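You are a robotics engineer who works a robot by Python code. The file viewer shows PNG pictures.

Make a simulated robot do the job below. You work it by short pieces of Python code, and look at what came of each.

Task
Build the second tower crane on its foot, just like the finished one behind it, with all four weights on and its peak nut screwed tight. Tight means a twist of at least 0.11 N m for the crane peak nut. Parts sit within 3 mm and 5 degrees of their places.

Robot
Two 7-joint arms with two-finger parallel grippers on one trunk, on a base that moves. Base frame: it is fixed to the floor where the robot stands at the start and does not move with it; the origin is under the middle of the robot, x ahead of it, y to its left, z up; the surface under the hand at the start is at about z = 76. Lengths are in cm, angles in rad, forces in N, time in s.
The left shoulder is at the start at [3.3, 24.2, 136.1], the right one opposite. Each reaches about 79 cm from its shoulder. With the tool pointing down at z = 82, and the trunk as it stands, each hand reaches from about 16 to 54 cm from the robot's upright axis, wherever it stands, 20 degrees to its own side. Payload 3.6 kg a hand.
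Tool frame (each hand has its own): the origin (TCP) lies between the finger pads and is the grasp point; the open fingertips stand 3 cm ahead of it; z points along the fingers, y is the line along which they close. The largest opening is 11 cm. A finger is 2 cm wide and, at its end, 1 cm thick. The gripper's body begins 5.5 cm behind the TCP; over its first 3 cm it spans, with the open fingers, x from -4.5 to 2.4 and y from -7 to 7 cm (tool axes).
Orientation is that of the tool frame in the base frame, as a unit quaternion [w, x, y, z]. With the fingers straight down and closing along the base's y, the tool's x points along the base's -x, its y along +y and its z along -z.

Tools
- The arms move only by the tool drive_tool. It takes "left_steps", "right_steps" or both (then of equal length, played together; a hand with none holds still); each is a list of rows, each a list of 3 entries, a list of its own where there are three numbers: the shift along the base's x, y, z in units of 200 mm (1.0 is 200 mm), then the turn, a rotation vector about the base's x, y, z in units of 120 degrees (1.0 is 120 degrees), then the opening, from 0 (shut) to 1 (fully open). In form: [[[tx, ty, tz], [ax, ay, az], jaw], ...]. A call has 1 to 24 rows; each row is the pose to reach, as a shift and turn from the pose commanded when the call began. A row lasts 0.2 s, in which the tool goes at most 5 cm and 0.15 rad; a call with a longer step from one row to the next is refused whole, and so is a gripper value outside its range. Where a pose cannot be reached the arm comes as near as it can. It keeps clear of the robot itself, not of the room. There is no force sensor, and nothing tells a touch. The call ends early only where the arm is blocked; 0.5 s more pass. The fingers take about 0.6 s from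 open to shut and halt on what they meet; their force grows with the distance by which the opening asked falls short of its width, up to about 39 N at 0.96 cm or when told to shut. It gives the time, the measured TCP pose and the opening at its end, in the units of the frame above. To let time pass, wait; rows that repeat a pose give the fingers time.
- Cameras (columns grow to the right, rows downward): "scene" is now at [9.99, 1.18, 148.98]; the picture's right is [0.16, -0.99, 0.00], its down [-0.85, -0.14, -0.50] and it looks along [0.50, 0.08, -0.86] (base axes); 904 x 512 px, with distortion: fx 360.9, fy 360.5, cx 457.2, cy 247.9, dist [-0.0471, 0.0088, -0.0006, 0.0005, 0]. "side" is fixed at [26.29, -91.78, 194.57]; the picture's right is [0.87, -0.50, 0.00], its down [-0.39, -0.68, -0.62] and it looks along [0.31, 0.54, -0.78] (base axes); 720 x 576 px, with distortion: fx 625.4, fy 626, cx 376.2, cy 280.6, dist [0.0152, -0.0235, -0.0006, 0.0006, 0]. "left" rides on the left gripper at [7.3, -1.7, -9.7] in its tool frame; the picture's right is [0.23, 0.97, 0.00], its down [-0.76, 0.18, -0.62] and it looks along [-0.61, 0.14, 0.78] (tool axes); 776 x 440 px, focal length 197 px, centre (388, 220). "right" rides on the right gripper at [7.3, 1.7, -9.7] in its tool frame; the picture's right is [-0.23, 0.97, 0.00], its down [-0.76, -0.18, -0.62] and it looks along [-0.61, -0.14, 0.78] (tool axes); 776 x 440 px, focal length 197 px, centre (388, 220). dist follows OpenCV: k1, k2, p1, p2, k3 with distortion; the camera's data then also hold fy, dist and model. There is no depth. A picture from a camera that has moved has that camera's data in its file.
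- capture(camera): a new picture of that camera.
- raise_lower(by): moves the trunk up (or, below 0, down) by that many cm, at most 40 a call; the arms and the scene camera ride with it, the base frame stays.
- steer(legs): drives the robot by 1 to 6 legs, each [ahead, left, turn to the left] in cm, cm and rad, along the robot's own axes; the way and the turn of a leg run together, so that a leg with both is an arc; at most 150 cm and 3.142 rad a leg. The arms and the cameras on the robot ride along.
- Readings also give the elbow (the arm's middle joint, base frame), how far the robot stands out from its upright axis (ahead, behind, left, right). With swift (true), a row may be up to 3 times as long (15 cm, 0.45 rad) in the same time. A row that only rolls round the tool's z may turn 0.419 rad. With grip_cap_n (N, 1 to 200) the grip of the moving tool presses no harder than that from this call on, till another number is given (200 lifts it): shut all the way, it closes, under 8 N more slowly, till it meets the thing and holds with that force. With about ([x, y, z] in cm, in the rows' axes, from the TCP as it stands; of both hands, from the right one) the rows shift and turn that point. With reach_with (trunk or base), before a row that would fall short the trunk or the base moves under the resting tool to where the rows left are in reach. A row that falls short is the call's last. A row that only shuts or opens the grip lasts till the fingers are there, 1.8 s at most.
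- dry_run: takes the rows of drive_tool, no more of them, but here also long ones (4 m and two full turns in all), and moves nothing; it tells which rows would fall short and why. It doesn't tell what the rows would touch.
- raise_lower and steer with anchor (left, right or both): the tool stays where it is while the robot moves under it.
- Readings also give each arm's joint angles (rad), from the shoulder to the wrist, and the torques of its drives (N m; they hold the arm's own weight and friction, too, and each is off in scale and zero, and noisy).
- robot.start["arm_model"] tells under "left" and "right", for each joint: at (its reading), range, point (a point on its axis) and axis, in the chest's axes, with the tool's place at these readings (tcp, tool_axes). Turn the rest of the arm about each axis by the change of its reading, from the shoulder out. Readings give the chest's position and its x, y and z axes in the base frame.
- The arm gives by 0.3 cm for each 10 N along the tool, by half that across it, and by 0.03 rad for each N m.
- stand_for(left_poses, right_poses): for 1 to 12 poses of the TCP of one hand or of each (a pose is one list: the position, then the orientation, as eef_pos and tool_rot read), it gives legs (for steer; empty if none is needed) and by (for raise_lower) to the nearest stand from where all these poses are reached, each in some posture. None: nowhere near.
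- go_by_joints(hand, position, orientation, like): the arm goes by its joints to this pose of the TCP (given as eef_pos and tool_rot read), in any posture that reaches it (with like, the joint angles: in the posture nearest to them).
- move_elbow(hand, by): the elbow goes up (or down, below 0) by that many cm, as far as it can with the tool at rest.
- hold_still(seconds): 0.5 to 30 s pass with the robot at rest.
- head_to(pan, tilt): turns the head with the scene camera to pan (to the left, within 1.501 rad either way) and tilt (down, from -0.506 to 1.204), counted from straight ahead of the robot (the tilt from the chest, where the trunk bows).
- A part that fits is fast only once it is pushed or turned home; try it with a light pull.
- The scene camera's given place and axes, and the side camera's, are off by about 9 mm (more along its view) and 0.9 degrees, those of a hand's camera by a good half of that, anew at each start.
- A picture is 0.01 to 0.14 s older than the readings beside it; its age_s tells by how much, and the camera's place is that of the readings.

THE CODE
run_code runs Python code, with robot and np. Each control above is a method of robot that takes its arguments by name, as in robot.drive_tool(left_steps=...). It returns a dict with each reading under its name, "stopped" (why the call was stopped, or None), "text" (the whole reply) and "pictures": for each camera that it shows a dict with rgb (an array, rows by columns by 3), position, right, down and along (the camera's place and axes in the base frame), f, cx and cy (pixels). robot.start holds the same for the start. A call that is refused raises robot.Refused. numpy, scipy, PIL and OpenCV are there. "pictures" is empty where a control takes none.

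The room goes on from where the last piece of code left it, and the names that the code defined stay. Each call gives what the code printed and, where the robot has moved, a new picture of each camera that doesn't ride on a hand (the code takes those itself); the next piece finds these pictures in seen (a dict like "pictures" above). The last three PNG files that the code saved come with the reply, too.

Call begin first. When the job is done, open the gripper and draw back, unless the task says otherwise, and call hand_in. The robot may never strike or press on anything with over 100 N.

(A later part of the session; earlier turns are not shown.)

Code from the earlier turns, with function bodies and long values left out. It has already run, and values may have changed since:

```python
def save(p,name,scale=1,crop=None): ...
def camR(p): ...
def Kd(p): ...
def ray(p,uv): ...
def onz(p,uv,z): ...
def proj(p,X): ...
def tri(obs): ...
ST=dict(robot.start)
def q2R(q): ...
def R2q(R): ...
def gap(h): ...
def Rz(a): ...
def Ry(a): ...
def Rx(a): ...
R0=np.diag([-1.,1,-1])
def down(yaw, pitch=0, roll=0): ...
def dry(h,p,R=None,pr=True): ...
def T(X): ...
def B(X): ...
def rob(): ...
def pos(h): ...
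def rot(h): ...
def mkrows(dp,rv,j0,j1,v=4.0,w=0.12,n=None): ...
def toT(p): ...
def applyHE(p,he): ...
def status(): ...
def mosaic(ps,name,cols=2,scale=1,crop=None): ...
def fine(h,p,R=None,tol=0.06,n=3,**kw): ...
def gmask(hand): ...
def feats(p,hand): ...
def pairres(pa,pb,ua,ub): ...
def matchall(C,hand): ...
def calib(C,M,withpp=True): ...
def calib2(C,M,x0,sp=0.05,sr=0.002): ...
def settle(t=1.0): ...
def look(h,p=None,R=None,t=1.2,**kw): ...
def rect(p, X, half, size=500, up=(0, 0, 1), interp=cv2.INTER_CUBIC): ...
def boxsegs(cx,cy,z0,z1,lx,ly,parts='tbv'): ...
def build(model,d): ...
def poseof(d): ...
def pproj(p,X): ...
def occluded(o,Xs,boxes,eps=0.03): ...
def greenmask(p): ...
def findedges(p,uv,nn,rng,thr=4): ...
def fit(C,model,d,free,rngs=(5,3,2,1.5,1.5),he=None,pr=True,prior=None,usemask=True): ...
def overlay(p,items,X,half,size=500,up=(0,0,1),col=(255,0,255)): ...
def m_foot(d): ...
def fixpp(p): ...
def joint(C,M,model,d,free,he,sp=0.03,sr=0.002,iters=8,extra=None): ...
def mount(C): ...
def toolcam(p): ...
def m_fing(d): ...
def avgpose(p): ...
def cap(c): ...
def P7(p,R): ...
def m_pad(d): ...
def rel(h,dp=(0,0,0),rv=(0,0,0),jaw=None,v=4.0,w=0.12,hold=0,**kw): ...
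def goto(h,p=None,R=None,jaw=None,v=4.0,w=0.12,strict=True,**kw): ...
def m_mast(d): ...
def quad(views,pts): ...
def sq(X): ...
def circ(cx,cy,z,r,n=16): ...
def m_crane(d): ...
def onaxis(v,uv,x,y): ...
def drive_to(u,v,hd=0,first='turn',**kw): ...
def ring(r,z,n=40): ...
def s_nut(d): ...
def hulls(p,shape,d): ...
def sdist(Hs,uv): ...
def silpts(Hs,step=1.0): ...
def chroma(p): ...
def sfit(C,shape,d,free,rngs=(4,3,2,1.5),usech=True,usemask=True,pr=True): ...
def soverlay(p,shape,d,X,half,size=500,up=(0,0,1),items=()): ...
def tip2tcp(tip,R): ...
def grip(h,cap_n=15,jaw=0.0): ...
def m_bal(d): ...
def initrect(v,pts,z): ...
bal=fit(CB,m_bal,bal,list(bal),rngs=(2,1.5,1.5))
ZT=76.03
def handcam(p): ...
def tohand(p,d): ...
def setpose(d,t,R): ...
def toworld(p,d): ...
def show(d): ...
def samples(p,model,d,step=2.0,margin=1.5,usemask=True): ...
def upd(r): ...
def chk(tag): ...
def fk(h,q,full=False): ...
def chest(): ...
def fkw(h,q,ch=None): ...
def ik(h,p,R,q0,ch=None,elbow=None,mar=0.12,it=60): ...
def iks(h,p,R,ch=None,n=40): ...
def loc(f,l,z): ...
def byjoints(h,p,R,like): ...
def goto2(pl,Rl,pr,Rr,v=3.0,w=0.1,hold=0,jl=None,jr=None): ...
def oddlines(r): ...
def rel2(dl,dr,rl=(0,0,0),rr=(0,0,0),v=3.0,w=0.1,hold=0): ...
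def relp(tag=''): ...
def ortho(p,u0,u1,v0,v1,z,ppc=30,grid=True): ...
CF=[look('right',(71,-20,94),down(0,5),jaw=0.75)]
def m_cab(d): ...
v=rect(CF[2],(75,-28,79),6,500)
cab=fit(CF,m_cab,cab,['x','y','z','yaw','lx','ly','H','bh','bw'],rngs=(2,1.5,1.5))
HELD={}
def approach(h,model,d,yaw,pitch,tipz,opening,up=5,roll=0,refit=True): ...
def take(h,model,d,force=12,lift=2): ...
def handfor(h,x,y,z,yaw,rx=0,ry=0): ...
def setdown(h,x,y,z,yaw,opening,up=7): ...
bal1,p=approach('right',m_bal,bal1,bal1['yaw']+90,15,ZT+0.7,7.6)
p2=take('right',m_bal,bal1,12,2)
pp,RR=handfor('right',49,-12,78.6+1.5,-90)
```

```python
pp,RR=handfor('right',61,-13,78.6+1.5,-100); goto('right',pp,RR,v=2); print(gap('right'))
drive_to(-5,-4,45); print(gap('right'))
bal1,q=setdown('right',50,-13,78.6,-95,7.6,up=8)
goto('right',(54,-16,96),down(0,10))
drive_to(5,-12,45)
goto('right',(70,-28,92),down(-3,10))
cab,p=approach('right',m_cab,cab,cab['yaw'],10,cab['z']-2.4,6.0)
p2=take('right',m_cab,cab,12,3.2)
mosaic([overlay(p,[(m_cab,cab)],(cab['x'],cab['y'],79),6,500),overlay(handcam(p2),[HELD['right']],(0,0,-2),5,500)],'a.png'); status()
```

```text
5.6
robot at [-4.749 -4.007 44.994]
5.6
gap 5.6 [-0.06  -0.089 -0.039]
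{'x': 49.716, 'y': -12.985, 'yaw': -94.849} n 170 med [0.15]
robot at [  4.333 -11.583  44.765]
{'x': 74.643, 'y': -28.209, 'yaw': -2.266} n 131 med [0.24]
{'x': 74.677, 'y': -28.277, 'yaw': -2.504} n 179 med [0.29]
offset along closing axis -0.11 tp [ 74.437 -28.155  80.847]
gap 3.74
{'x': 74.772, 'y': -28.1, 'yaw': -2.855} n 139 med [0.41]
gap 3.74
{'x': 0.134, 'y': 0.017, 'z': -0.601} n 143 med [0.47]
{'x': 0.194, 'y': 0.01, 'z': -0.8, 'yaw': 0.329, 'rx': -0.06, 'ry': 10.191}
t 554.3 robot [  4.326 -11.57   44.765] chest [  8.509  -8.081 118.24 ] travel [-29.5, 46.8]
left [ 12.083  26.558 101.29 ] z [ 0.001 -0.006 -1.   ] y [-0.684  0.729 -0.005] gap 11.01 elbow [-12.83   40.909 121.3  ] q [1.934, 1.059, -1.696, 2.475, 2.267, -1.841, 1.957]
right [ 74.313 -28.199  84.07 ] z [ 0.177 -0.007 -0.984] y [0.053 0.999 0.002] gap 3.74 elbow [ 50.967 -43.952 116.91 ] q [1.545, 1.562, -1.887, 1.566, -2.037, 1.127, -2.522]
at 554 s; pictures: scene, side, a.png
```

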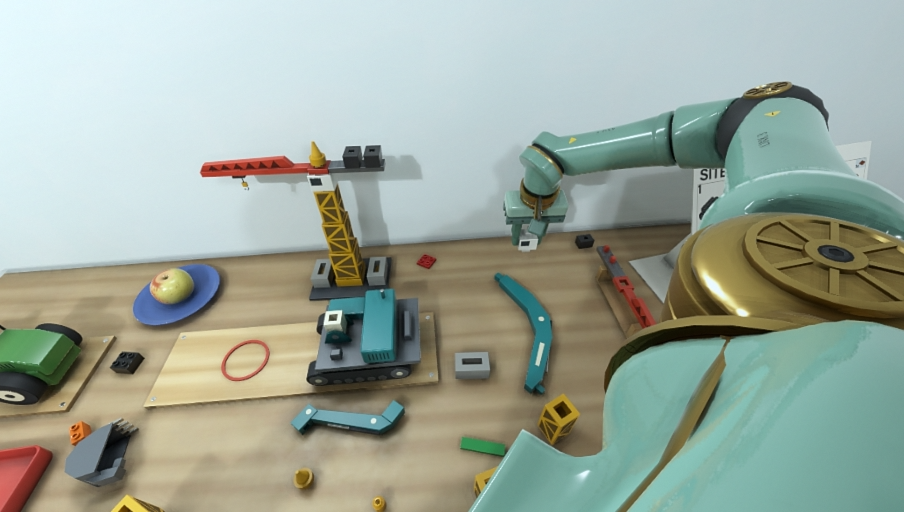

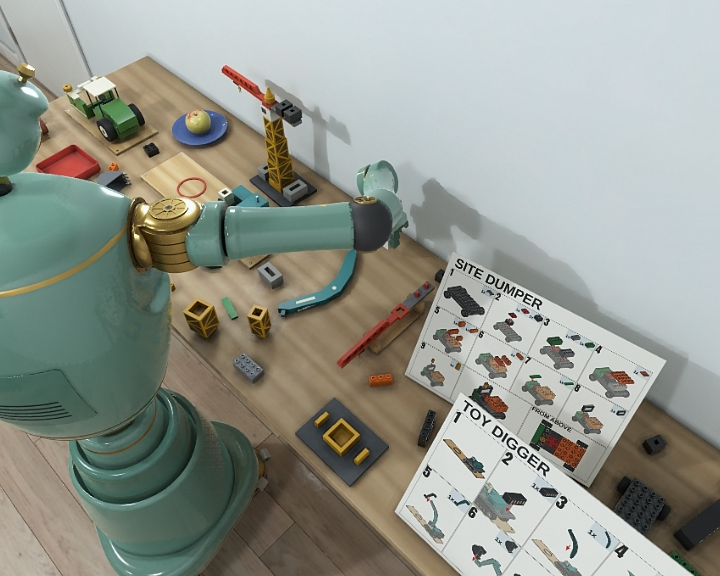

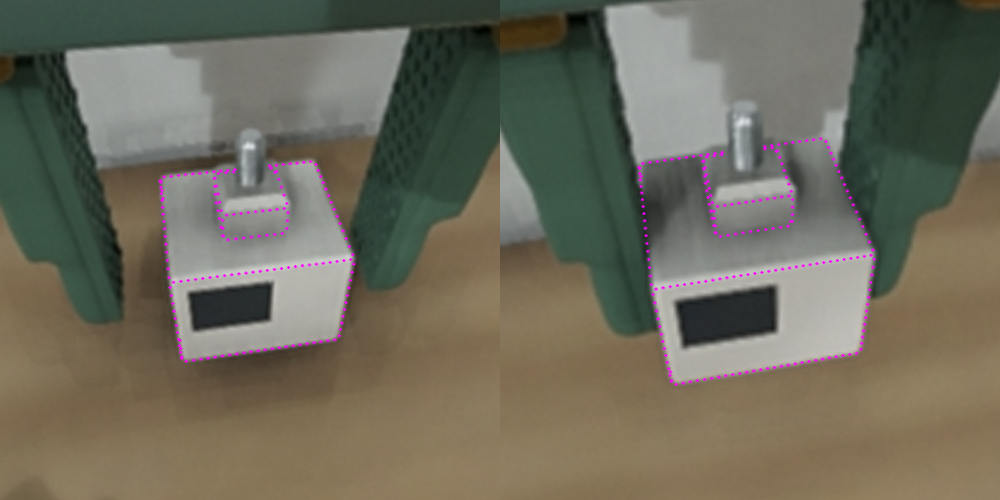

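```python
pp,RR=handfor('right',72,-15,cab['z']+3.2,-2); goto('right',pp,RR,v=2)
pp,RR=handfor('right',61,-13,cab['z']+2,0); goto('right',pp,RR,v=2)
cab,q=setdown('right',61,-13,cab['z'],0,6.0,up=7)
save(overlay(q,[(m_cab,cab)],(61,-13,79),6,500),'a.png')
goto('right',(58,-14,100),down(0,5))
upd(robot.raise_lower(by=14)); status()
```

```text
gap 3.74 [ 0.088  0.049 -0.023]
{'x': 60.992, 'y': -12.931, 'yaw': -0.41} n 126 med [0.15]
t 567.7 robot [  4.326 -11.57   44.765] chest [  6.196 -10.312 131.98 ] travel [-43.5, 32.8]
left [ 12.309  26.478 115.19 ] z [-0.001 -0.006 -1.   ] y [-0.684  0.729 -0.004] gap 11.01 elbow [-14.182  38.572 136.51 ] q [1.908, 1.011, -1.789, 2.346, 2.253, -1.782, 1.838]
right [ 58.05 -13.91 113.98] z [ 0.088 -0.009 -0.996] y [-0.     1.    -0.009] gap 5.96 elbow [ 51.453 -42.532 130.85 ] q [1.386, 1.41, -1.269, 2.135, -2.33, 2.021, -2.321]
at 568 s; pictures: scene, side, a.png
```

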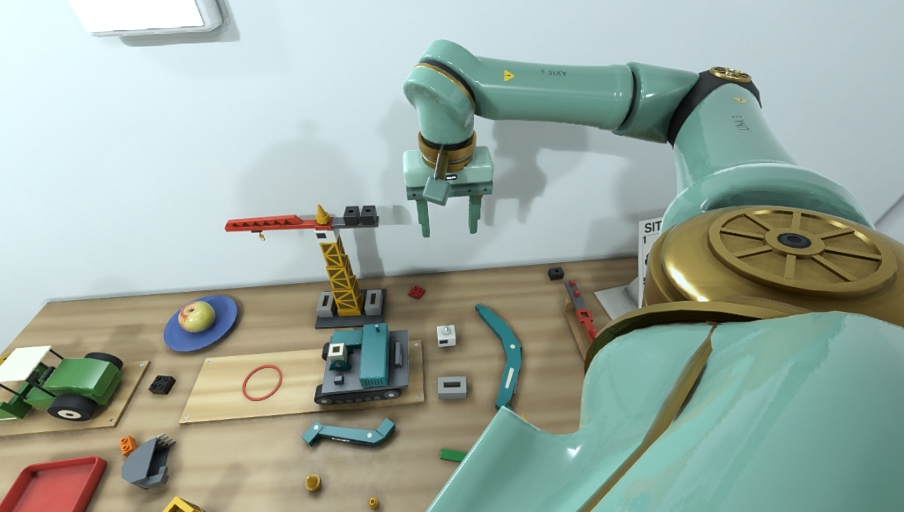

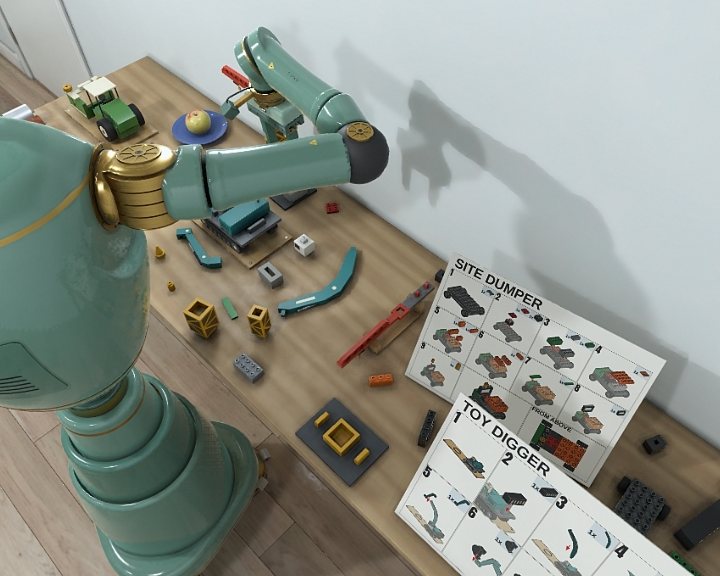

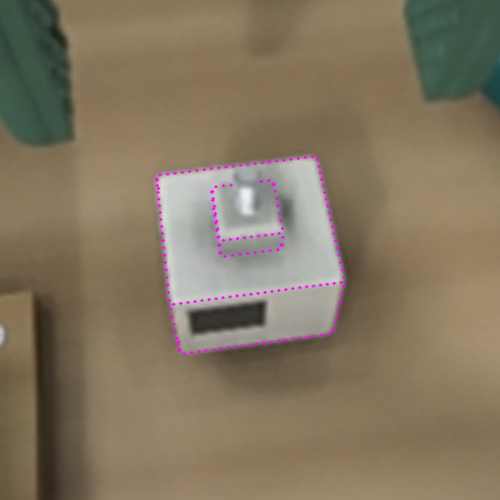

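```python
goto('right',(58,-16,116),down(0,5))
drive_to(3,-86,45)
upd(robot.head_to(pan=-0.8,tilt=0.8))
status()
CW=[look('right',(68,-100,114),down(0,5))]
CW.append(look('right',(70,-106,112),down(0,0)))
status()
mosaic(CW,'a.png'); mosaic([rect(p,(74,-101,78),14,760) for p in CW],'b.png')
```

```text
robot at [  3.835 -86.438  45.338]
t 575.0 robot [  3.835 -86.407  45.338] chest [  5.231 -85.464 131.93 ] travel [-43.2, 33.1]
left [ 11.158 -48.397 115.3  ] z [ 0.002 -0.008 -1.   ] y [-0.685  0.728 -0.007] gap 11.01 elbow [-15.28 -36.33 136.44] q [1.908, 1.011, -1.787, 2.346, 2.251, -1.782, 1.838]
right [ 56.959 -90.843 116.04 ] z [ 0.089 -0.001 -0.996] y [-0.005  1.    -0.001] gap 5.96 elbow [  49.185 -119.042  131.76 ] q [1.417, 1.485, -1.239, 2.164, -2.299, 2.059, -2.384]
t 579.6 robot [  3.835 -86.407  45.338] chest [  5.241 -85.467 131.93 ] travel [-43.2, 33.1]
left [ 11.164 -48.409 115.31 ] z [ 0.002 -0.008 -1.   ] y [-0.685  0.728 -0.007] gap 11.01 elbow [-15.28 -36.33 136.44] q [1.908, 1.011, -1.787, 2.346, 2.251, -1.782, 1.838]
right [  69.987 -105.826  112.02 ] z [ 0.001  0.006 -1.   ] y [0.002 1.    0.006] gap 5.96 elbow [  46.266 -122.74   132.6  ] q [1.276, 1.644, -1.271, 1.574, -2.126, 1.838, -2.998]
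at 580 s; pictures: scene, side, a.png, b.png
```

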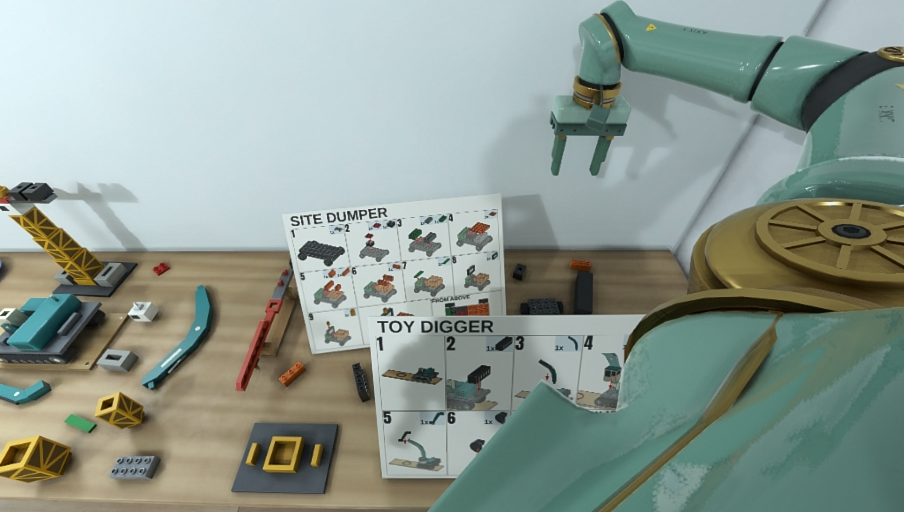

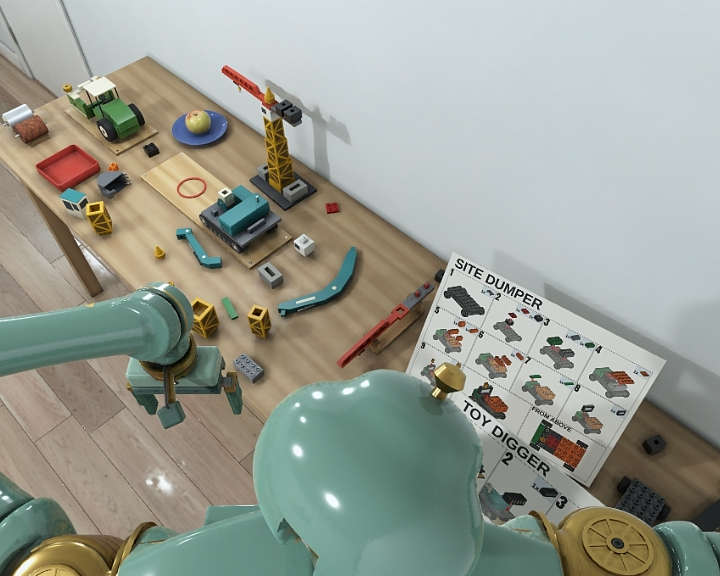

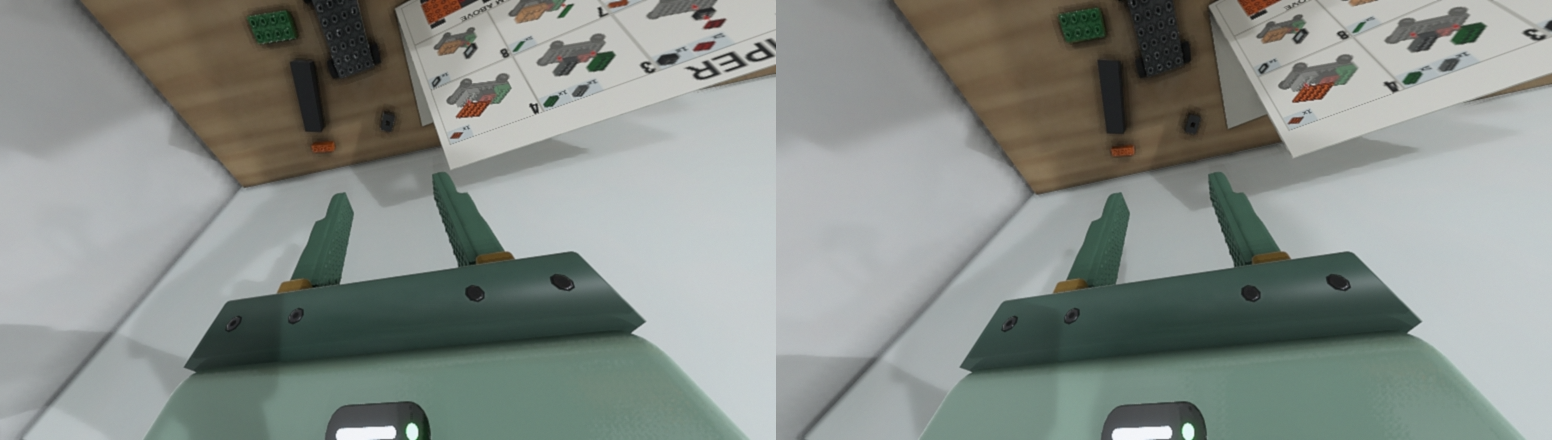

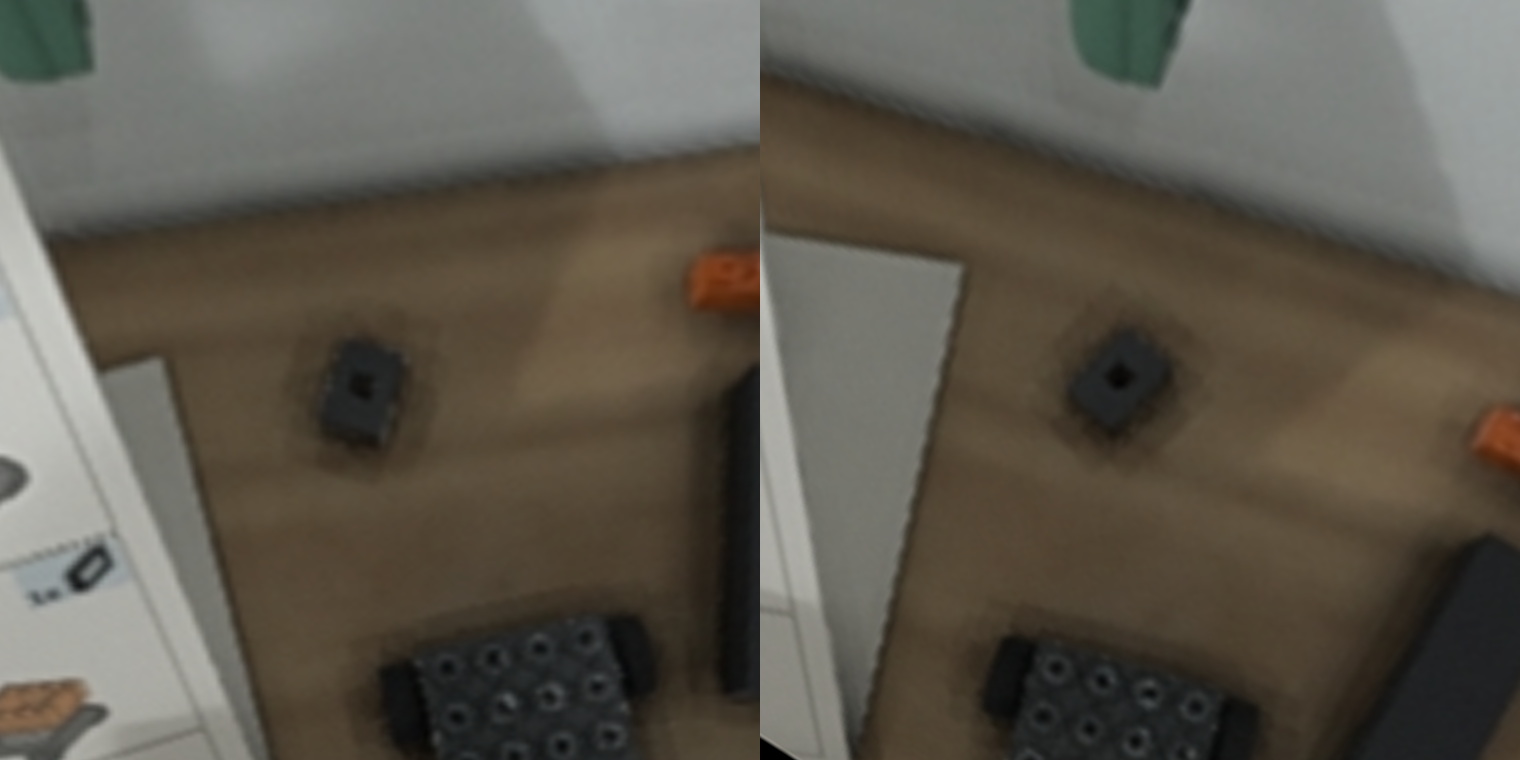

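```python
V=[rect(p,(74,-101,78),14,760) for p in CW]
cw2=dict(initrect(V[1],[(1069-760,385),(1127-760,326),(1174-760,368),(1116-760,428)],78.2),lx=3.2,ly=2.35,H=2.15,sx=0.95,sy=0.95)
cw2=fit(CW,m_bal,cw2,['x','y','yaw'],rngs=(2,1.5,1.5))
S=toT(seen['scene'])
print('SD top right',tri([(CW[0],(451,168)),(CW[1],(1293-776,158))]),tri([(CW[0],(451,168)),(CW[1],(1293-776,158)),(S,(500,195))]))
print('SD bottom right',onz(CW[0],(396,8),76.3),onz(CW[1],(1209-776,8),76.3),'stand corner',onz(V[1],(965-760,265),76.3))
print('back edge',onz(V[0],(400,195),76),'black block',onz(CW[1],[(1101-776,60),(1125-776,132)],79.5))
print('TD top',onz(S,[(370,317),(640,315)],103.7), 'TD bottom',onz(S,(380,477),76.3))
def capsule_clear(h,q,ch,segs,rad=(7.5,5.5,5.0)):
    p,R,pts,_=fkw(h,q,ch); links=[(pts[1],pts[3]),(pts[3],pts[5]),(pts[5],p-10*R[:,2])]; out=[]
    for (a,b),r in zip(links,rad):
        A=a+(b-a)*np.linspace(0,1,25)[:,None]; out.append(np.min(np.linalg.norm(A[:,None]-segs[None],axis=-1))-r)
    hp=np.array([(x,y,z) for x in(-4.5,0,2.4) for y in(-7,0,7) for z in(-5.5,-8.5,-11)]+[(9.5,y,z) for y in(-4,0,4) for z in(-8,-13)])@R.T+p
    out.append(np.min(np.linalg.norm(hp[:,None]-segs[None],axis=-1)))
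    return np.round(out,1),pts
def quadpts(a,b,c,d,n=22):
    a,b,c,d=map(np.array,(a,b,c,d)); s=np.linspace(0,1,n)
    return np.array([(a*(1-i)+b*i)*(1-j)+(d*(1-i)+c*i)*j for i in s for j in s])
```

```text
L [3.104 2.373 3.102 2.367]
{'x': 73.817, 'y': -100.286, 'yaw': -29.901} n 58 med [0.29 0.15]
SD top right (array([ 72.933, -93.187, 101.988]), [array([0.4, 0.9]), array([-0.4, -1.1])]) (array([ 72.411, -93.606, 102.855]), [array([-1.3,  1.5]), array([ 0.7, -1.8]), array([-0.5, -0.1])])
SD bottom right [ 57.789 -95.296  76.3  ] [ 58.072 -95.305  76.3  ] stand corner [ 76.848 -92.913  76.3  ]
back edge [  82.247 -103.167   76.   ] black block [[  60.413 -113.735   79.5  ]
 [  71.855 -113.719   79.5  ]]
TD top [[  43.646  -72.565  103.7  ]
 [  43.36  -110.837  103.7  ]] TD bottom [ 29.354 -71.475  76.3  ]
at 580 s; pictures: none, as the robot has not moved
```

```python
CARDS=np.r_[quadpts((52,-53.4,76),(57.9,-95.3,76),(72.6,-93.2,103.7),(66.8,-51.2,103.7)),quadpts((29.4,-71.4,76),(29.4,-113,76),(44.2,-113,103.7),(44.2,-71.4,103.7)),
            quadpts((57.9,-95.3,76),(76.9,-92.9,76),(71,-93.5,99),(70,-93.6,99),10),quadpts((52,-53.4,76),(71,-50.8,76),(65,-51.5,99),(64,-51.6,99),10)]
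Rc=down(cw2['yaw']-90,-25)
goto('right',(66,-104,112),down(-60,0))
goto('right',(68,-106,110),Rc)
upd(robot.raise_lower(by=-11,anchor='right')); status()
pg=tip2tcp((cw2['x'],cw2['y'],76.7),Rc)
q=ST['right_joint angles']
for k in (28,20,12,6,0):
    p=pg-k*np.array([0.1,0.15,-1]); q,e,_=ik('right',p,Rc,q); c,pts=capsule_clear('right',q,None,CARDS); print(p,round(e,2),q,c,pts[3])
r=dry('right',pg,Rc)
```

```text
t 586.5 robot [  3.832 -86.416  45.338] chest [  6.971 -83.674 121.02 ] travel [-32.2, 44.1]
left [ 11.178 -48.434 104.29 ] z [ 0.002 -0.008 -1.   ] y [-0.685  0.728 -0.007] gap 11.01 elbow [-14.236 -34.662 125.54 ] q [1.998, 1.042, -1.796, 2.44, 2.253, -1.777, 1.897]
right [  67.978 -106.174  110.   ] z [ 0.21   0.371 -0.905] y [ 0.867 -0.498 -0.002] gap 5.96 elbow [  39.053 -127.896  124.17 ] q [1.48, 2.012, -1.25, 1.822, -1.7, 1.508, -0.892]
[  70.385 -105.585  107.419] 0.0 [ 1.476  1.937 -1.315  1.741 -1.702  1.438 -0.891] [13.5 17.  16.  15.7] [  41.023 -126.454  123.383]
[  71.185 -104.385   99.419] 0.02 [ 1.496  1.876 -1.567  1.721 -1.644  1.153 -0.817] [12.3 13.9 11.   8.7] [  42.58  -125.591  122.119]
[  71.985 -103.185   91.419] 0.0 [ 1.492  1.757 -1.803  1.625 -1.536  0.868 -0.778] [10.5 11.2  8.3  3.5] [  45.374 -123.571  120.739]
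[  72.585 -102.285   85.419] 0.0 [ 1.463  1.623 -1.969  1.504 -1.355  0.648 -0.81 ] [8.9 9.8 7.3 2.3] [  48.135 -120.959  119.445]
[  73.185 -101.385   79.419] 0.0 [ 1.359  1.45  -2.076  1.335 -0.984  0.457 -1.002] [7.  8.8 6.4 1.6] [  51.014 -117.178  117.367]
every row is in reach
at 586 s; pictures: scene, side
```

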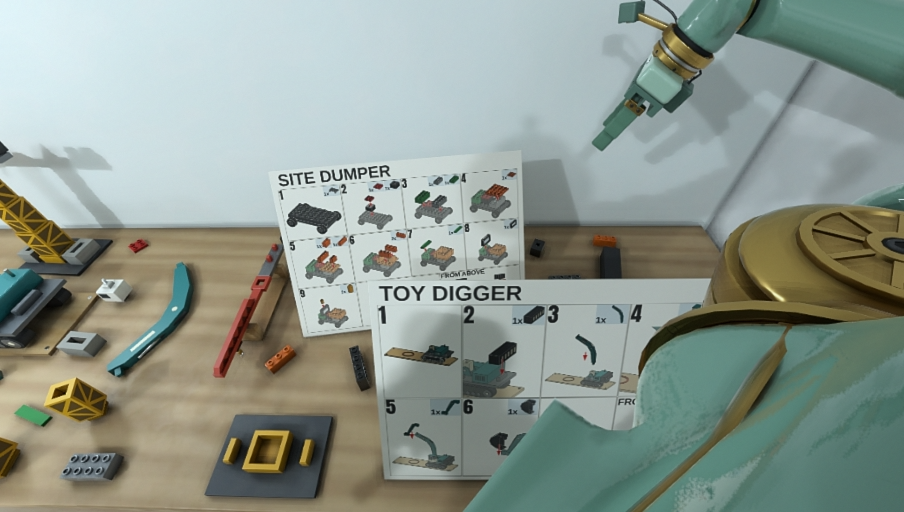

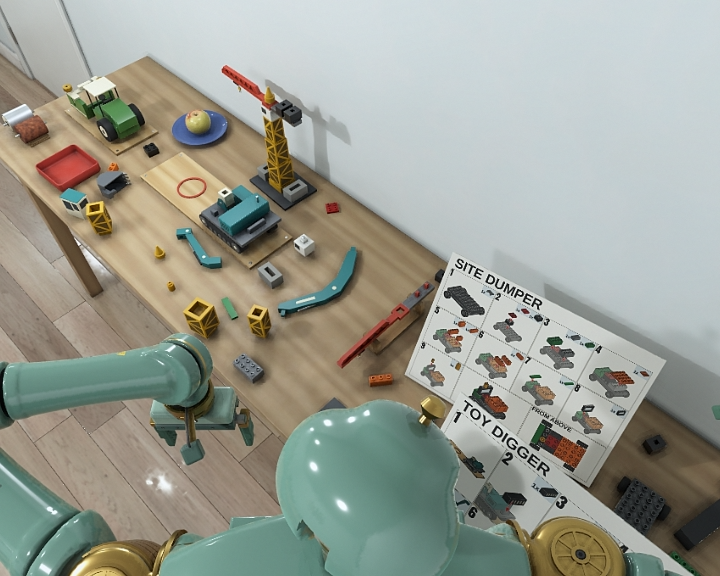

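```python
Rc=down(cw2['yaw']-90,-28); pg=tip2tcp((cw2['x'],cw2['y'],76.7),Rc)
goto('right',pg-20*np.array([0.1,0.2,-1]),Rc,v=3,jaw=0.48)
p=look('right',pg-10*np.array([0.1,0.2,-1]),Rc,v=2.5); status()
print(capsule_clear('right',ST['right_joint angles'],None,CARDS)[0])
cw2=fit([p]+CW,m_bal,cw2,['x','y','yaw'],rngs=(3,2,1.5))
cw2=fit([p]+CW,m_bal,cw2,['x','y','yaw','lx','ly','sx','sy'],rngs=(2,1.5))
mosaic([overlay(p,[(m_bal,cw2)],(cw2['x'],cw2['y'],78),5,440,up=(0,1,0)),p],'a.png')
```

```text
t 591.7 robot [  3.835 -86.407  45.338] chest [  7.031 -83.546 120.68 ] travel [-32.2, 44.1]
left [ 11.208 -48.402 104.25 ] z [ 0.002 -0.008 -1.   ] y [-0.685  0.728 -0.007] gap 11.01 elbow [-14.396 -34.979 125.12 ] q [2.014, 1.042, -1.791, 2.443, 2.271, -1.784, 1.901]
right [  72.134 -103.764   89.43 ] z [ 0.236  0.41  -0.881] y [ 0.866 -0.5   -0.   ] gap 5.37 elbow [  45.326 -123.352  120.14 ] q [1.475, 1.759, -1.859, 1.595, -1.379, 0.74, -0.867]
[10.1 10.5  9.3  4.4]
{'x': 73.766, 'y': -100.375, 'yaw': -29.612} n 124 med [0.18 0.16 0.27]
{'x': 73.782, 'y': -100.359, 'yaw': -30.882, 'lx': 3.36, 'ly': 2.453, 'sx': 0.835, 'sy': 0.796} n 131 med [0.16 0.26 0.3 ]
at 592 s; pictures: scene, side, a.png
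```

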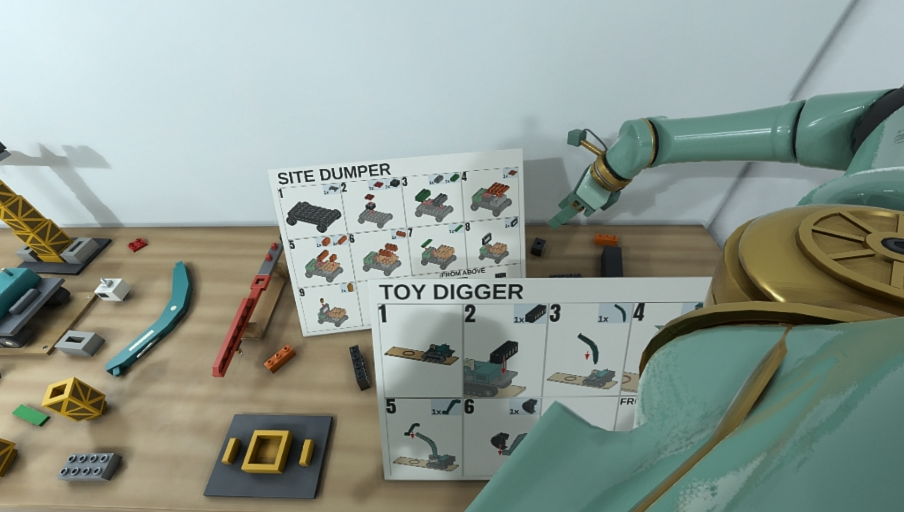

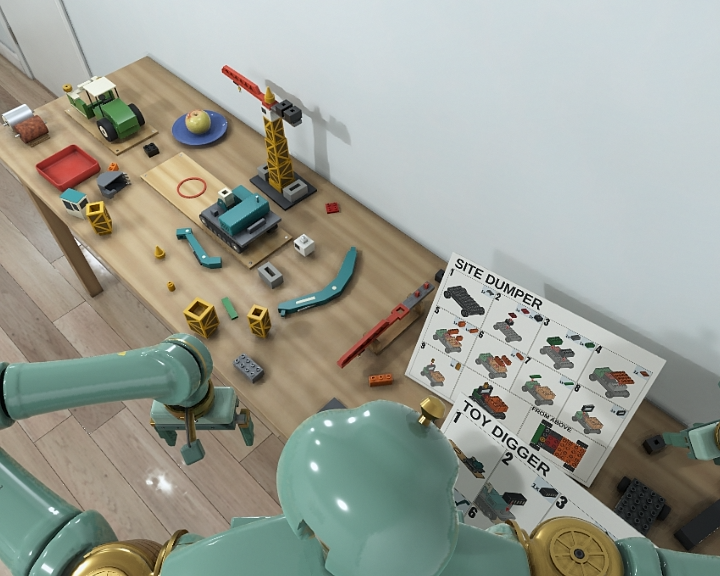

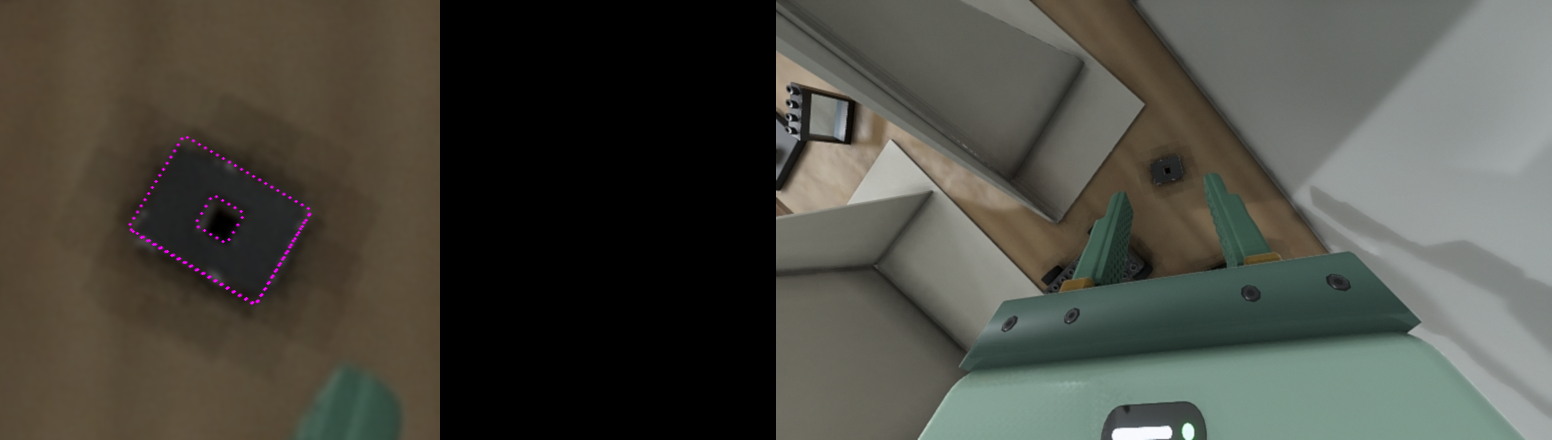

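```python
cw2.update(lx=3.3,ly=2.4,sx=0.85,sy=0.85,z=78.2)
cw2,p=approach('right',m_bal,cw2,cw2['yaw']-90,-28,76.8,5.3,up=4)
p2=take('right',m_bal,cw2,12,2)
mosaic([overlay(p,[(m_bal,cw2)],(cw2['x'],cw2['y'],78),5,500,up=(0,1,0)),overlay(handcam(p2),[HELD['right']],(0,0,-2),5,500)],'a.png'); status()
```

```text
{'x': 73.959, 'y': -100.334, 'yaw': -25.727} n 83 med [0.12]
{'x': 73.943, 'y': -100.347, 'yaw': -26.04} n 109 med [0.13]
offset along closing axis 0.06 tp [  73.412 -101.099   79.488]
gap 3.42
{'x': 73.899, 'y': -100.346, 'yaw': -33.513} n 82 med [0.13]
gap 3.42
{'x': 0.134, 'y': -0.007, 'z': -2.014} n 80 med [0.21]
{'x': -0.217, 'y': 0.024, 'z': -1.562, 'yaw': 87.53, 'rx': -0.051, 'ry': -28.029}
t 600.7 robot [  3.835 -86.407  45.338] chest [  7.121 -83.626 120.93 ] travel [-32.2, 44.1]
left [ 11.13 -48.42 104.24] z [ 0.002 -0.008 -1.   ] y [-0.685  0.728 -0.007] gap 11.01 elbow [-14.351 -34.763 125.56 ] q [2.0, 1.042, -1.796, 2.443, 2.253, -1.777, 1.899]
right [  73.583 -101.112   81.57 ] z [ 0.243  0.401 -0.883] y [ 0.856 -0.516  0.002] gap 3.42 elbow [  50.06  -118.745  118.02 ] q [1.379, 1.513, -2.037, 1.398, -1.021, 0.447, -0.965]
at 601 s; pictures: scene, side, a.png
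```

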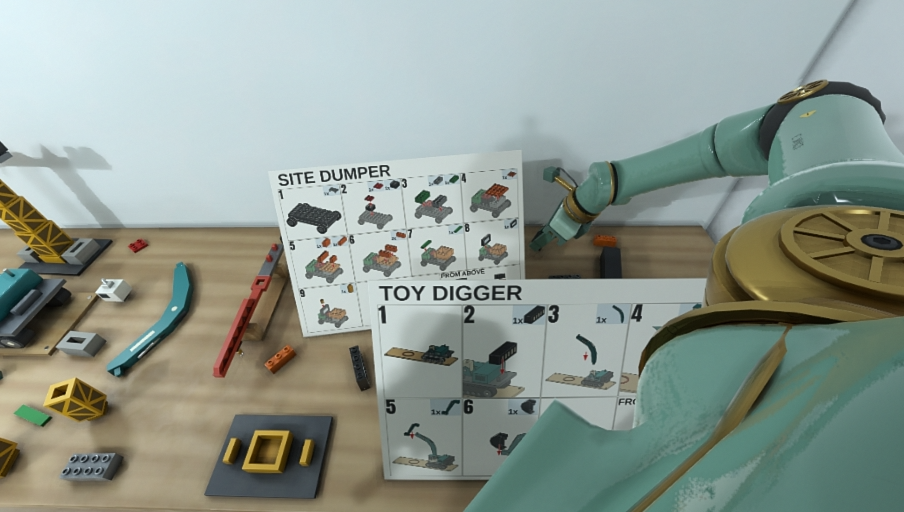

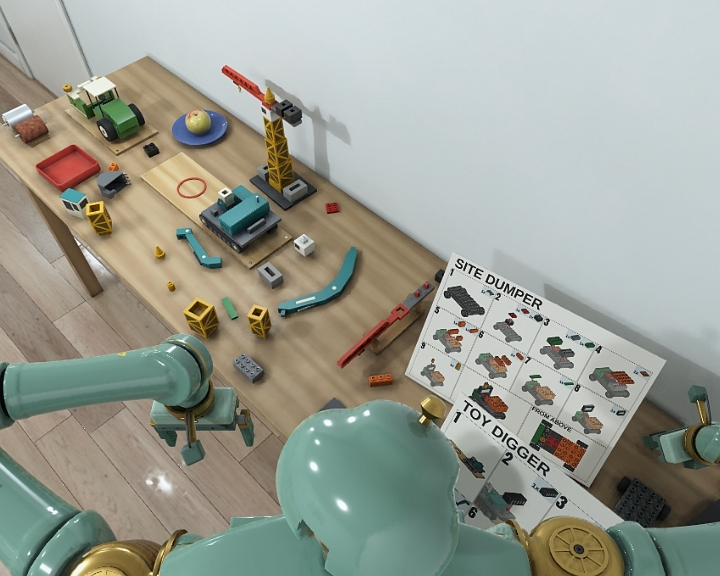

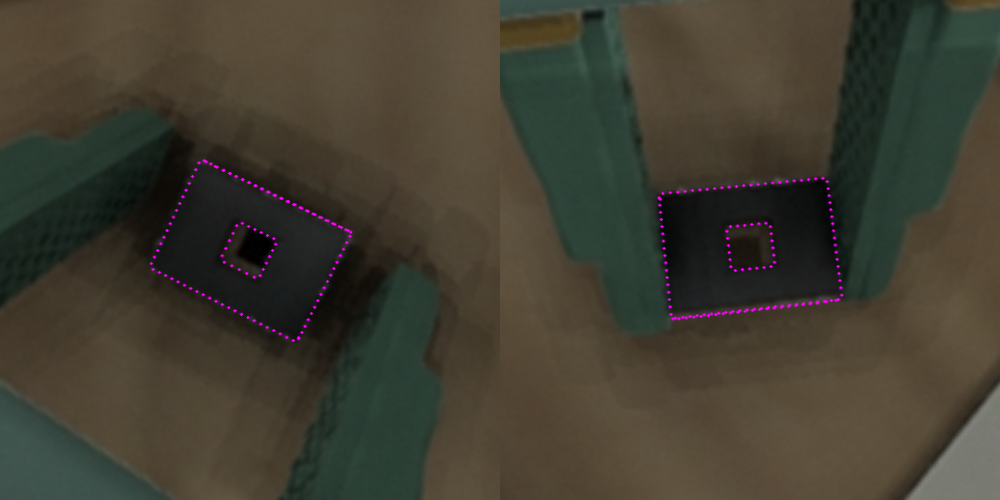

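```python
goto('right',pg-10*np.array([0.1,0.2,-1]),None,v=2); settle(0.8); p=cap('right'); print(gap('right'))
h2=fit([handcam(p)],m_bal,{**HELD['right'][1],'lx':3.4},['x','y','z','yaw','ly','sx','sy'],rngs=(3,2,1.5))
im=handcam(p); im['rgb']=(255*(im['rgb']/255.)**0.5).astype(np.uint8)
save(overlay(im,[(m_bal,h2)],(0,0,-2),4,600),'a.png')
goto('right',(68,-106,110),None,v=2.5); print(gap('right'))
upd(robot.raise_lower(by=6)); print(gap('right'))
goto('right',(60,-98,114),down(-90,-28),v=2.5); print(gap('right')); status()
```

```text
3.37
{'x': 21.176, 'y': -3.752, 'z': -33.331, 'yaw': 87.568, 'ly': 9.252, 'sx': 3.306, 'sy': 3.344} n 55 med [0.15]
3.37
3.37
3.37
t 607.7 robot [  3.835 -86.407  45.338] chest [  5.984 -84.711 126.92 ] travel [-38.2, 38.1]
left [ 11.206 -48.307 110.23 ] z [ 0.002 -0.008 -1.   ] y [-0.685  0.728 -0.007] gap 11.01 elbow [-14.892 -35.643 131.83 ] q [1.979, 1.019, -1.827, 2.384, 2.248, -1.756, 1.848]
right [ 60.051 -97.968 114.06 ] z [ 0.002  0.468 -0.884] y [ 1.    -0.     0.002] gap 3.37 elbow [  39.322 -126.264  136.38 ] q [0.908, 2.051, -0.967, 2.044, -1.271, 1.182, -1.189]
at 608 s; pictures: scene, side, a.png
```

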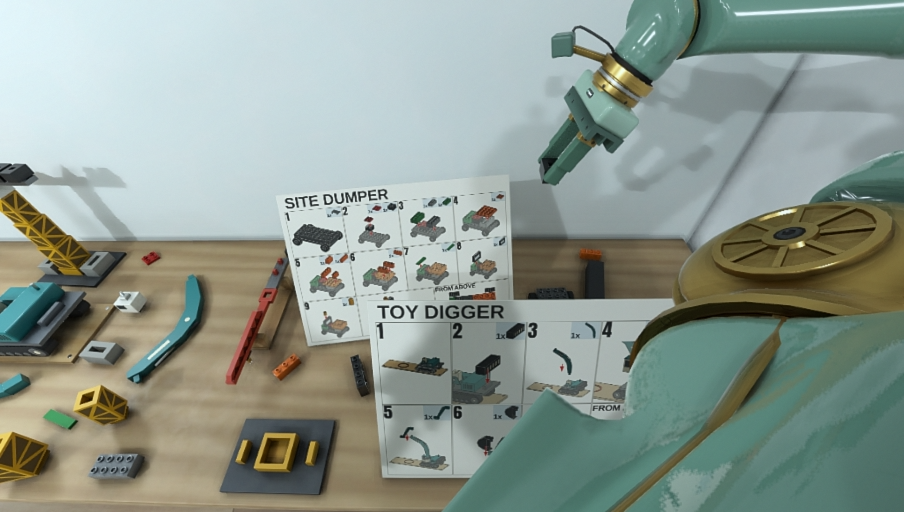

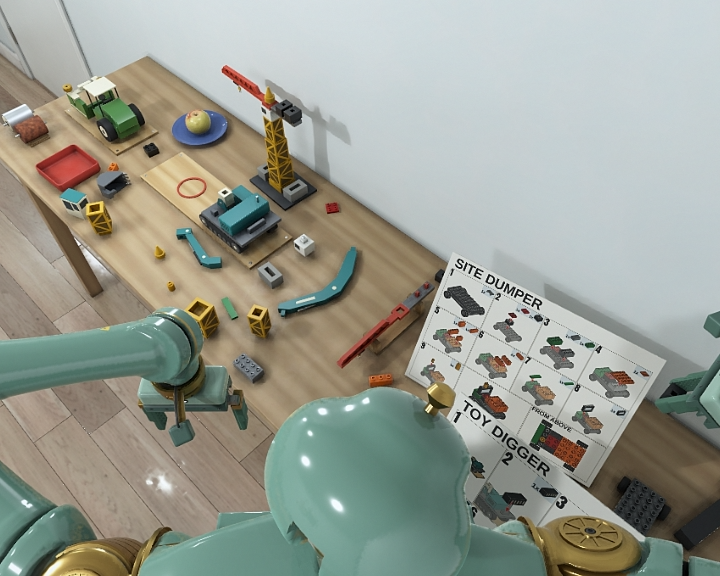

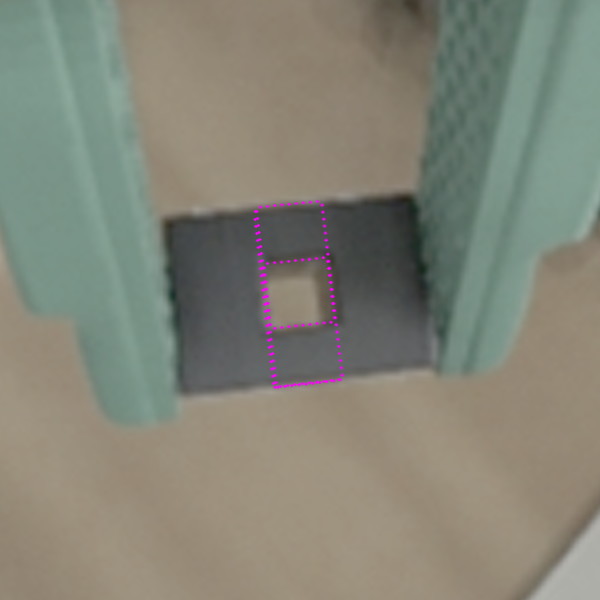

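```python
HELD['right'][1]['lx']=3.35
drive_to(0,-30,45); print(gap('right'),pos('right'))
goto('right',(54,-34,96),None,v=2.5); print(gap('right')); status()
drive_to(-6,0,20,first='move'); print(gap('right'),pos('right'))
status()
pp,RR=handfor('right',37,-4,78.2+3,0); r=dry('right',pp,RR)
```

```text
robot at [  0.687 -30.723  44.708]
3.37 [ 57.042 -41.731 113.96 ]
3.37
t 614.4 robot [  0.691 -30.745  44.708] chest [  3.02  -28.258 126.96 ] travel [-38.2, 38.1]
left [  8.535   8.078 110.25 ] z [ 0.002 -0.008 -1.   ] y [-0.679  0.734 -0.007] gap 11.01 elbow [-17.444  20.789 131.96 ] q [1.979, 1.019, -1.827, 2.386, 2.25, -1.756, 1.848]
right [ 53.947 -33.862  95.9  ] z [ 0.005  0.47  -0.883] y [ 1.   -0.01 -0.  ] gap 3.37 elbow [ 43.799 -65.445 127.47 ] q [0.67, 1.665, -1.145, 2.084, -1.728, 0.686, -0.634]
robot at [-5.756  0.223 19.326]
3.37 [ 40.544 -25.508  95.84 ]
t 618.1 robot [-5.756  0.223 19.326] chest [ -3.031   1.648 126.82 ] travel [-38.2, 38.1]
left [ 17.467  31.855 110.33 ] z [ 0.    -0.006 -1.   ] y [-0.3    0.954 -0.006] gap 11.01 elbow [ -0.24   54.554 132.19 ] q [1.979, 1.019, -1.827, 2.384, 2.25, -1.756, 1.848]
right [ 40.544 -25.508  95.84 ] z [ 0.206  0.42  -0.884] y [ 0.9   -0.437  0.002] gap 3.37 elbow [ 17.752 -49.608 127.69 ] q [0.67, 1.667, -1.145, 2.086, -1.728, 0.686, -0.632]
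every row is in reach
at 618 s; pictures: scene, side
```

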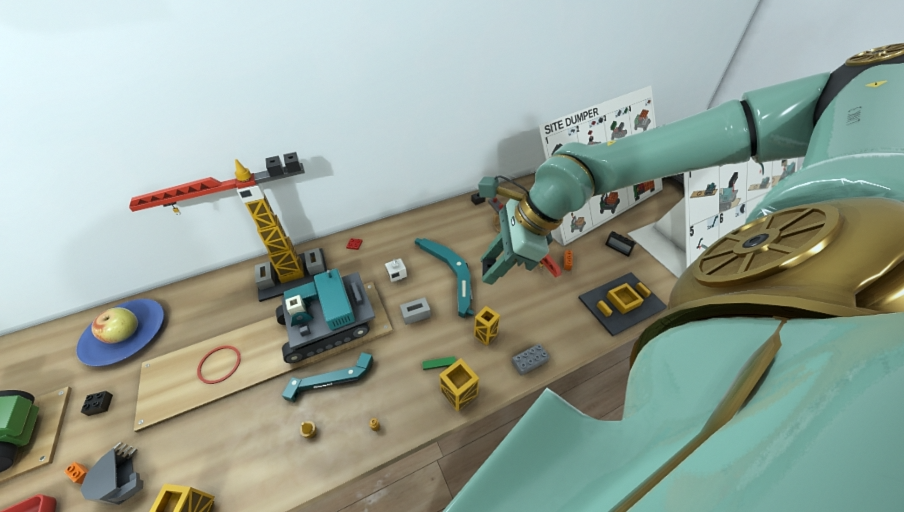

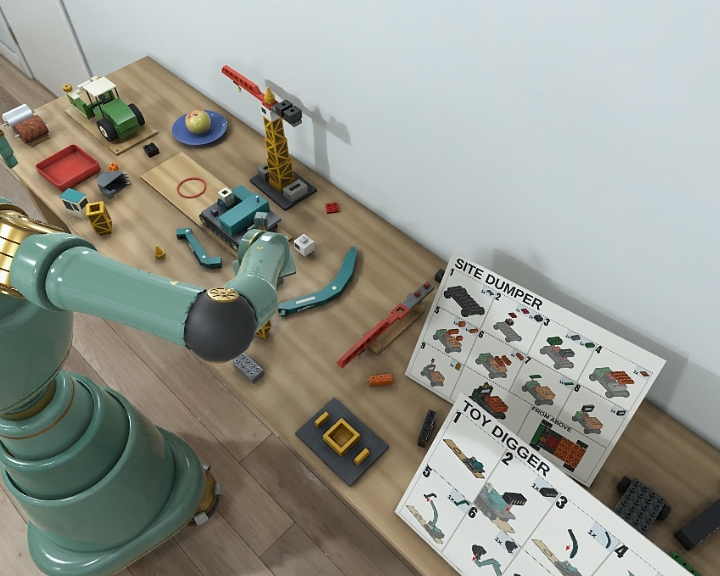

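```python
pp,RR=handfor('right',37.5,-2,78.2,-92.5); print(pp,RR[:,2],RR[:,1])
goto('right',pp+[2,0,14],RR,v=2.5); print(gap('right')); status()
goto('right',pp+[0,0,4],RR,v=2)
cw2,q=setdown('right',37.5,-2,78.2,-92.5,5.3,up=7)
save(overlay(q,[(m_bal,cw2)],(37.5,-2,78),6,500,up=(1,0,0)),'a.png')
goto('right',(38,-6,100),down(-150,-10)); goto('right',(38,-12,112),down(-60,0)); goto('right',(38,-12,112),down(19,0))
```

```text
[36.575 -1.974 79.477] [ 0.47  -0.001 -0.883] [-0.001 -1.     0.001]
>> ['right hand out of reach, approached as far as the arm can: row 8 (row 8: joint 1, 2 at its end (1 is at the shoulder); short by 0.5 cm and 0.017 rad)']
goto right off 5.28 0.246 [38.968 -7.198 94.15 ]
Traceback (most recent call last):
  File "code74", line 3, in <module>
    goto('right',pp+[2,0,14],RR,v=2.5); print(gap('right')); status()
    ~~~~^^^^^^^^^^^^^^^^^^^^^^^^^^^^^^
  File "code21", line 23, in goto
    if strict and (e>1.2 or ea>0.06): raise RuntimeError('fell short')
                                      ^^^^^^^^^^^^^^^^^^^^^^^^^^^^^^^^
RuntimeError: fell short
at 623 s; pictures: scene, side
```

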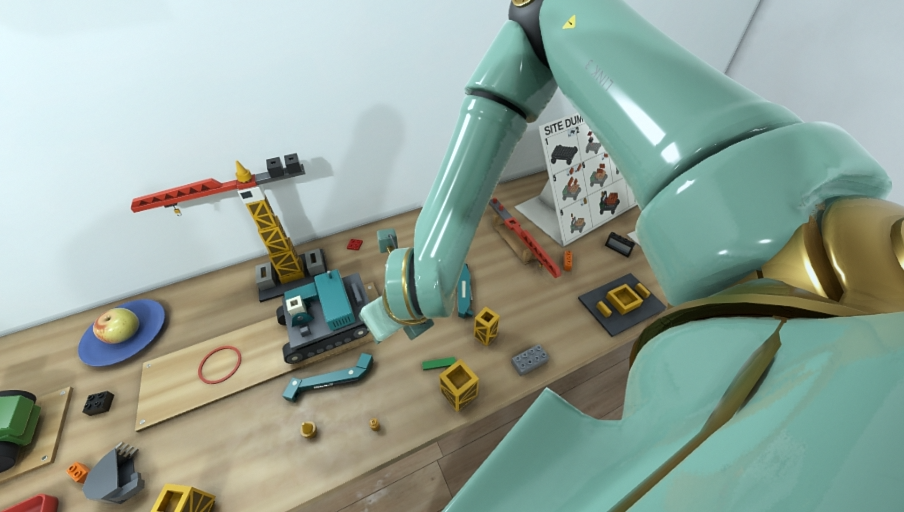

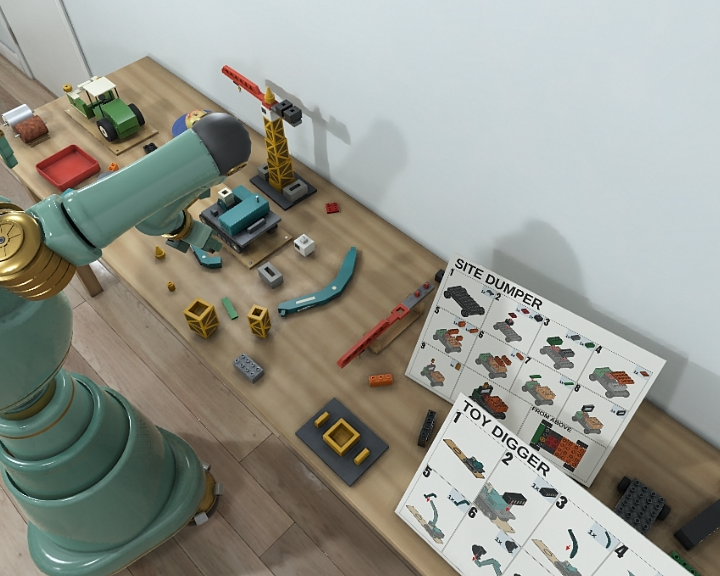

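```python
status()
for yaw in (-80,-70,-60):
    pp,RR=handfor('right',38,-1.5,78.2+1,yaw); print(yaw,RR[:,2]); dry('right',pp,RR)
    print(ik('right',pp,RR,ST['right_joint angles'])[:2])
```

```text
t 622.8 robot [-5.756  0.223 19.326] chest [ -3.035   1.461 127.15 ] travel [-38.2, 38.1]
left [ 17.414  31.819 110.34 ] z [-0.002 -0.008 -1.   ] y [-0.303  0.953 -0.007] gap 11.01 elbow [ -0.472  54.207 132.24 ] q [1.97, 1.018, -1.834, 2.384, 2.236, -1.747, 1.843]
right [38.968 -7.198 94.15 ] z [ 0.459  0.118 -0.88 ] y [ 0.243 -0.97  -0.003] gap 3.37 elbow [ 36.495 -27.429 132.87 ] q [-1.182, 2.55, 0.524, 2.271, 0.862, -1.14, -0.62]
-80 [ 0.459  0.101 -0.883]
right hand would fall short: row 1, 2, 3, 4 (row 1: joint 1, 2 at its end (1 is at the shoulder); short by 3.6 cm and 0.0 rad; another posture of the arm reaches the last pose; with reach_with the robot looks for a place from which the rows are in reach)
(array([-1.032,  2.446,  0.316,  2.166,  0.582, -0.399, -0.868]), np.float64(17.163205485990165))
-70 [ 0.435  0.179 -0.883]
right hand would fall short: row 1, 2, 3, 4 (row 1: joint 1, 2 at its end (1 is at the shoulder); short by 3.6 cm and 0.035 rad; another posture of the arm reaches the last pose; with reach_with the robot looks for a place from which the rows are in reach)
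(array([-1.032,  2.446,  0.281,  2.154,  0.456, -0.341, -0.96 ]), np.float64(16.467969340748898))
-60 [ 0.397  0.252 -0.883]
right hand would fall short: row 1, 2, 3, 4 (row 1: joint 1, 2 at its end (1 is at the shoulder); short by 3.6 cm and 0.07 rad; another posture of the arm reaches the last pose; with reach_with the robot looks for a place from which the rows are in reach)
(array([-1.032,  2.446,  0.249,  2.143,  0.33 , -0.286, -1.044]), np.float64(15.866926049948743))
at 623 s; pictures: scene, side
```

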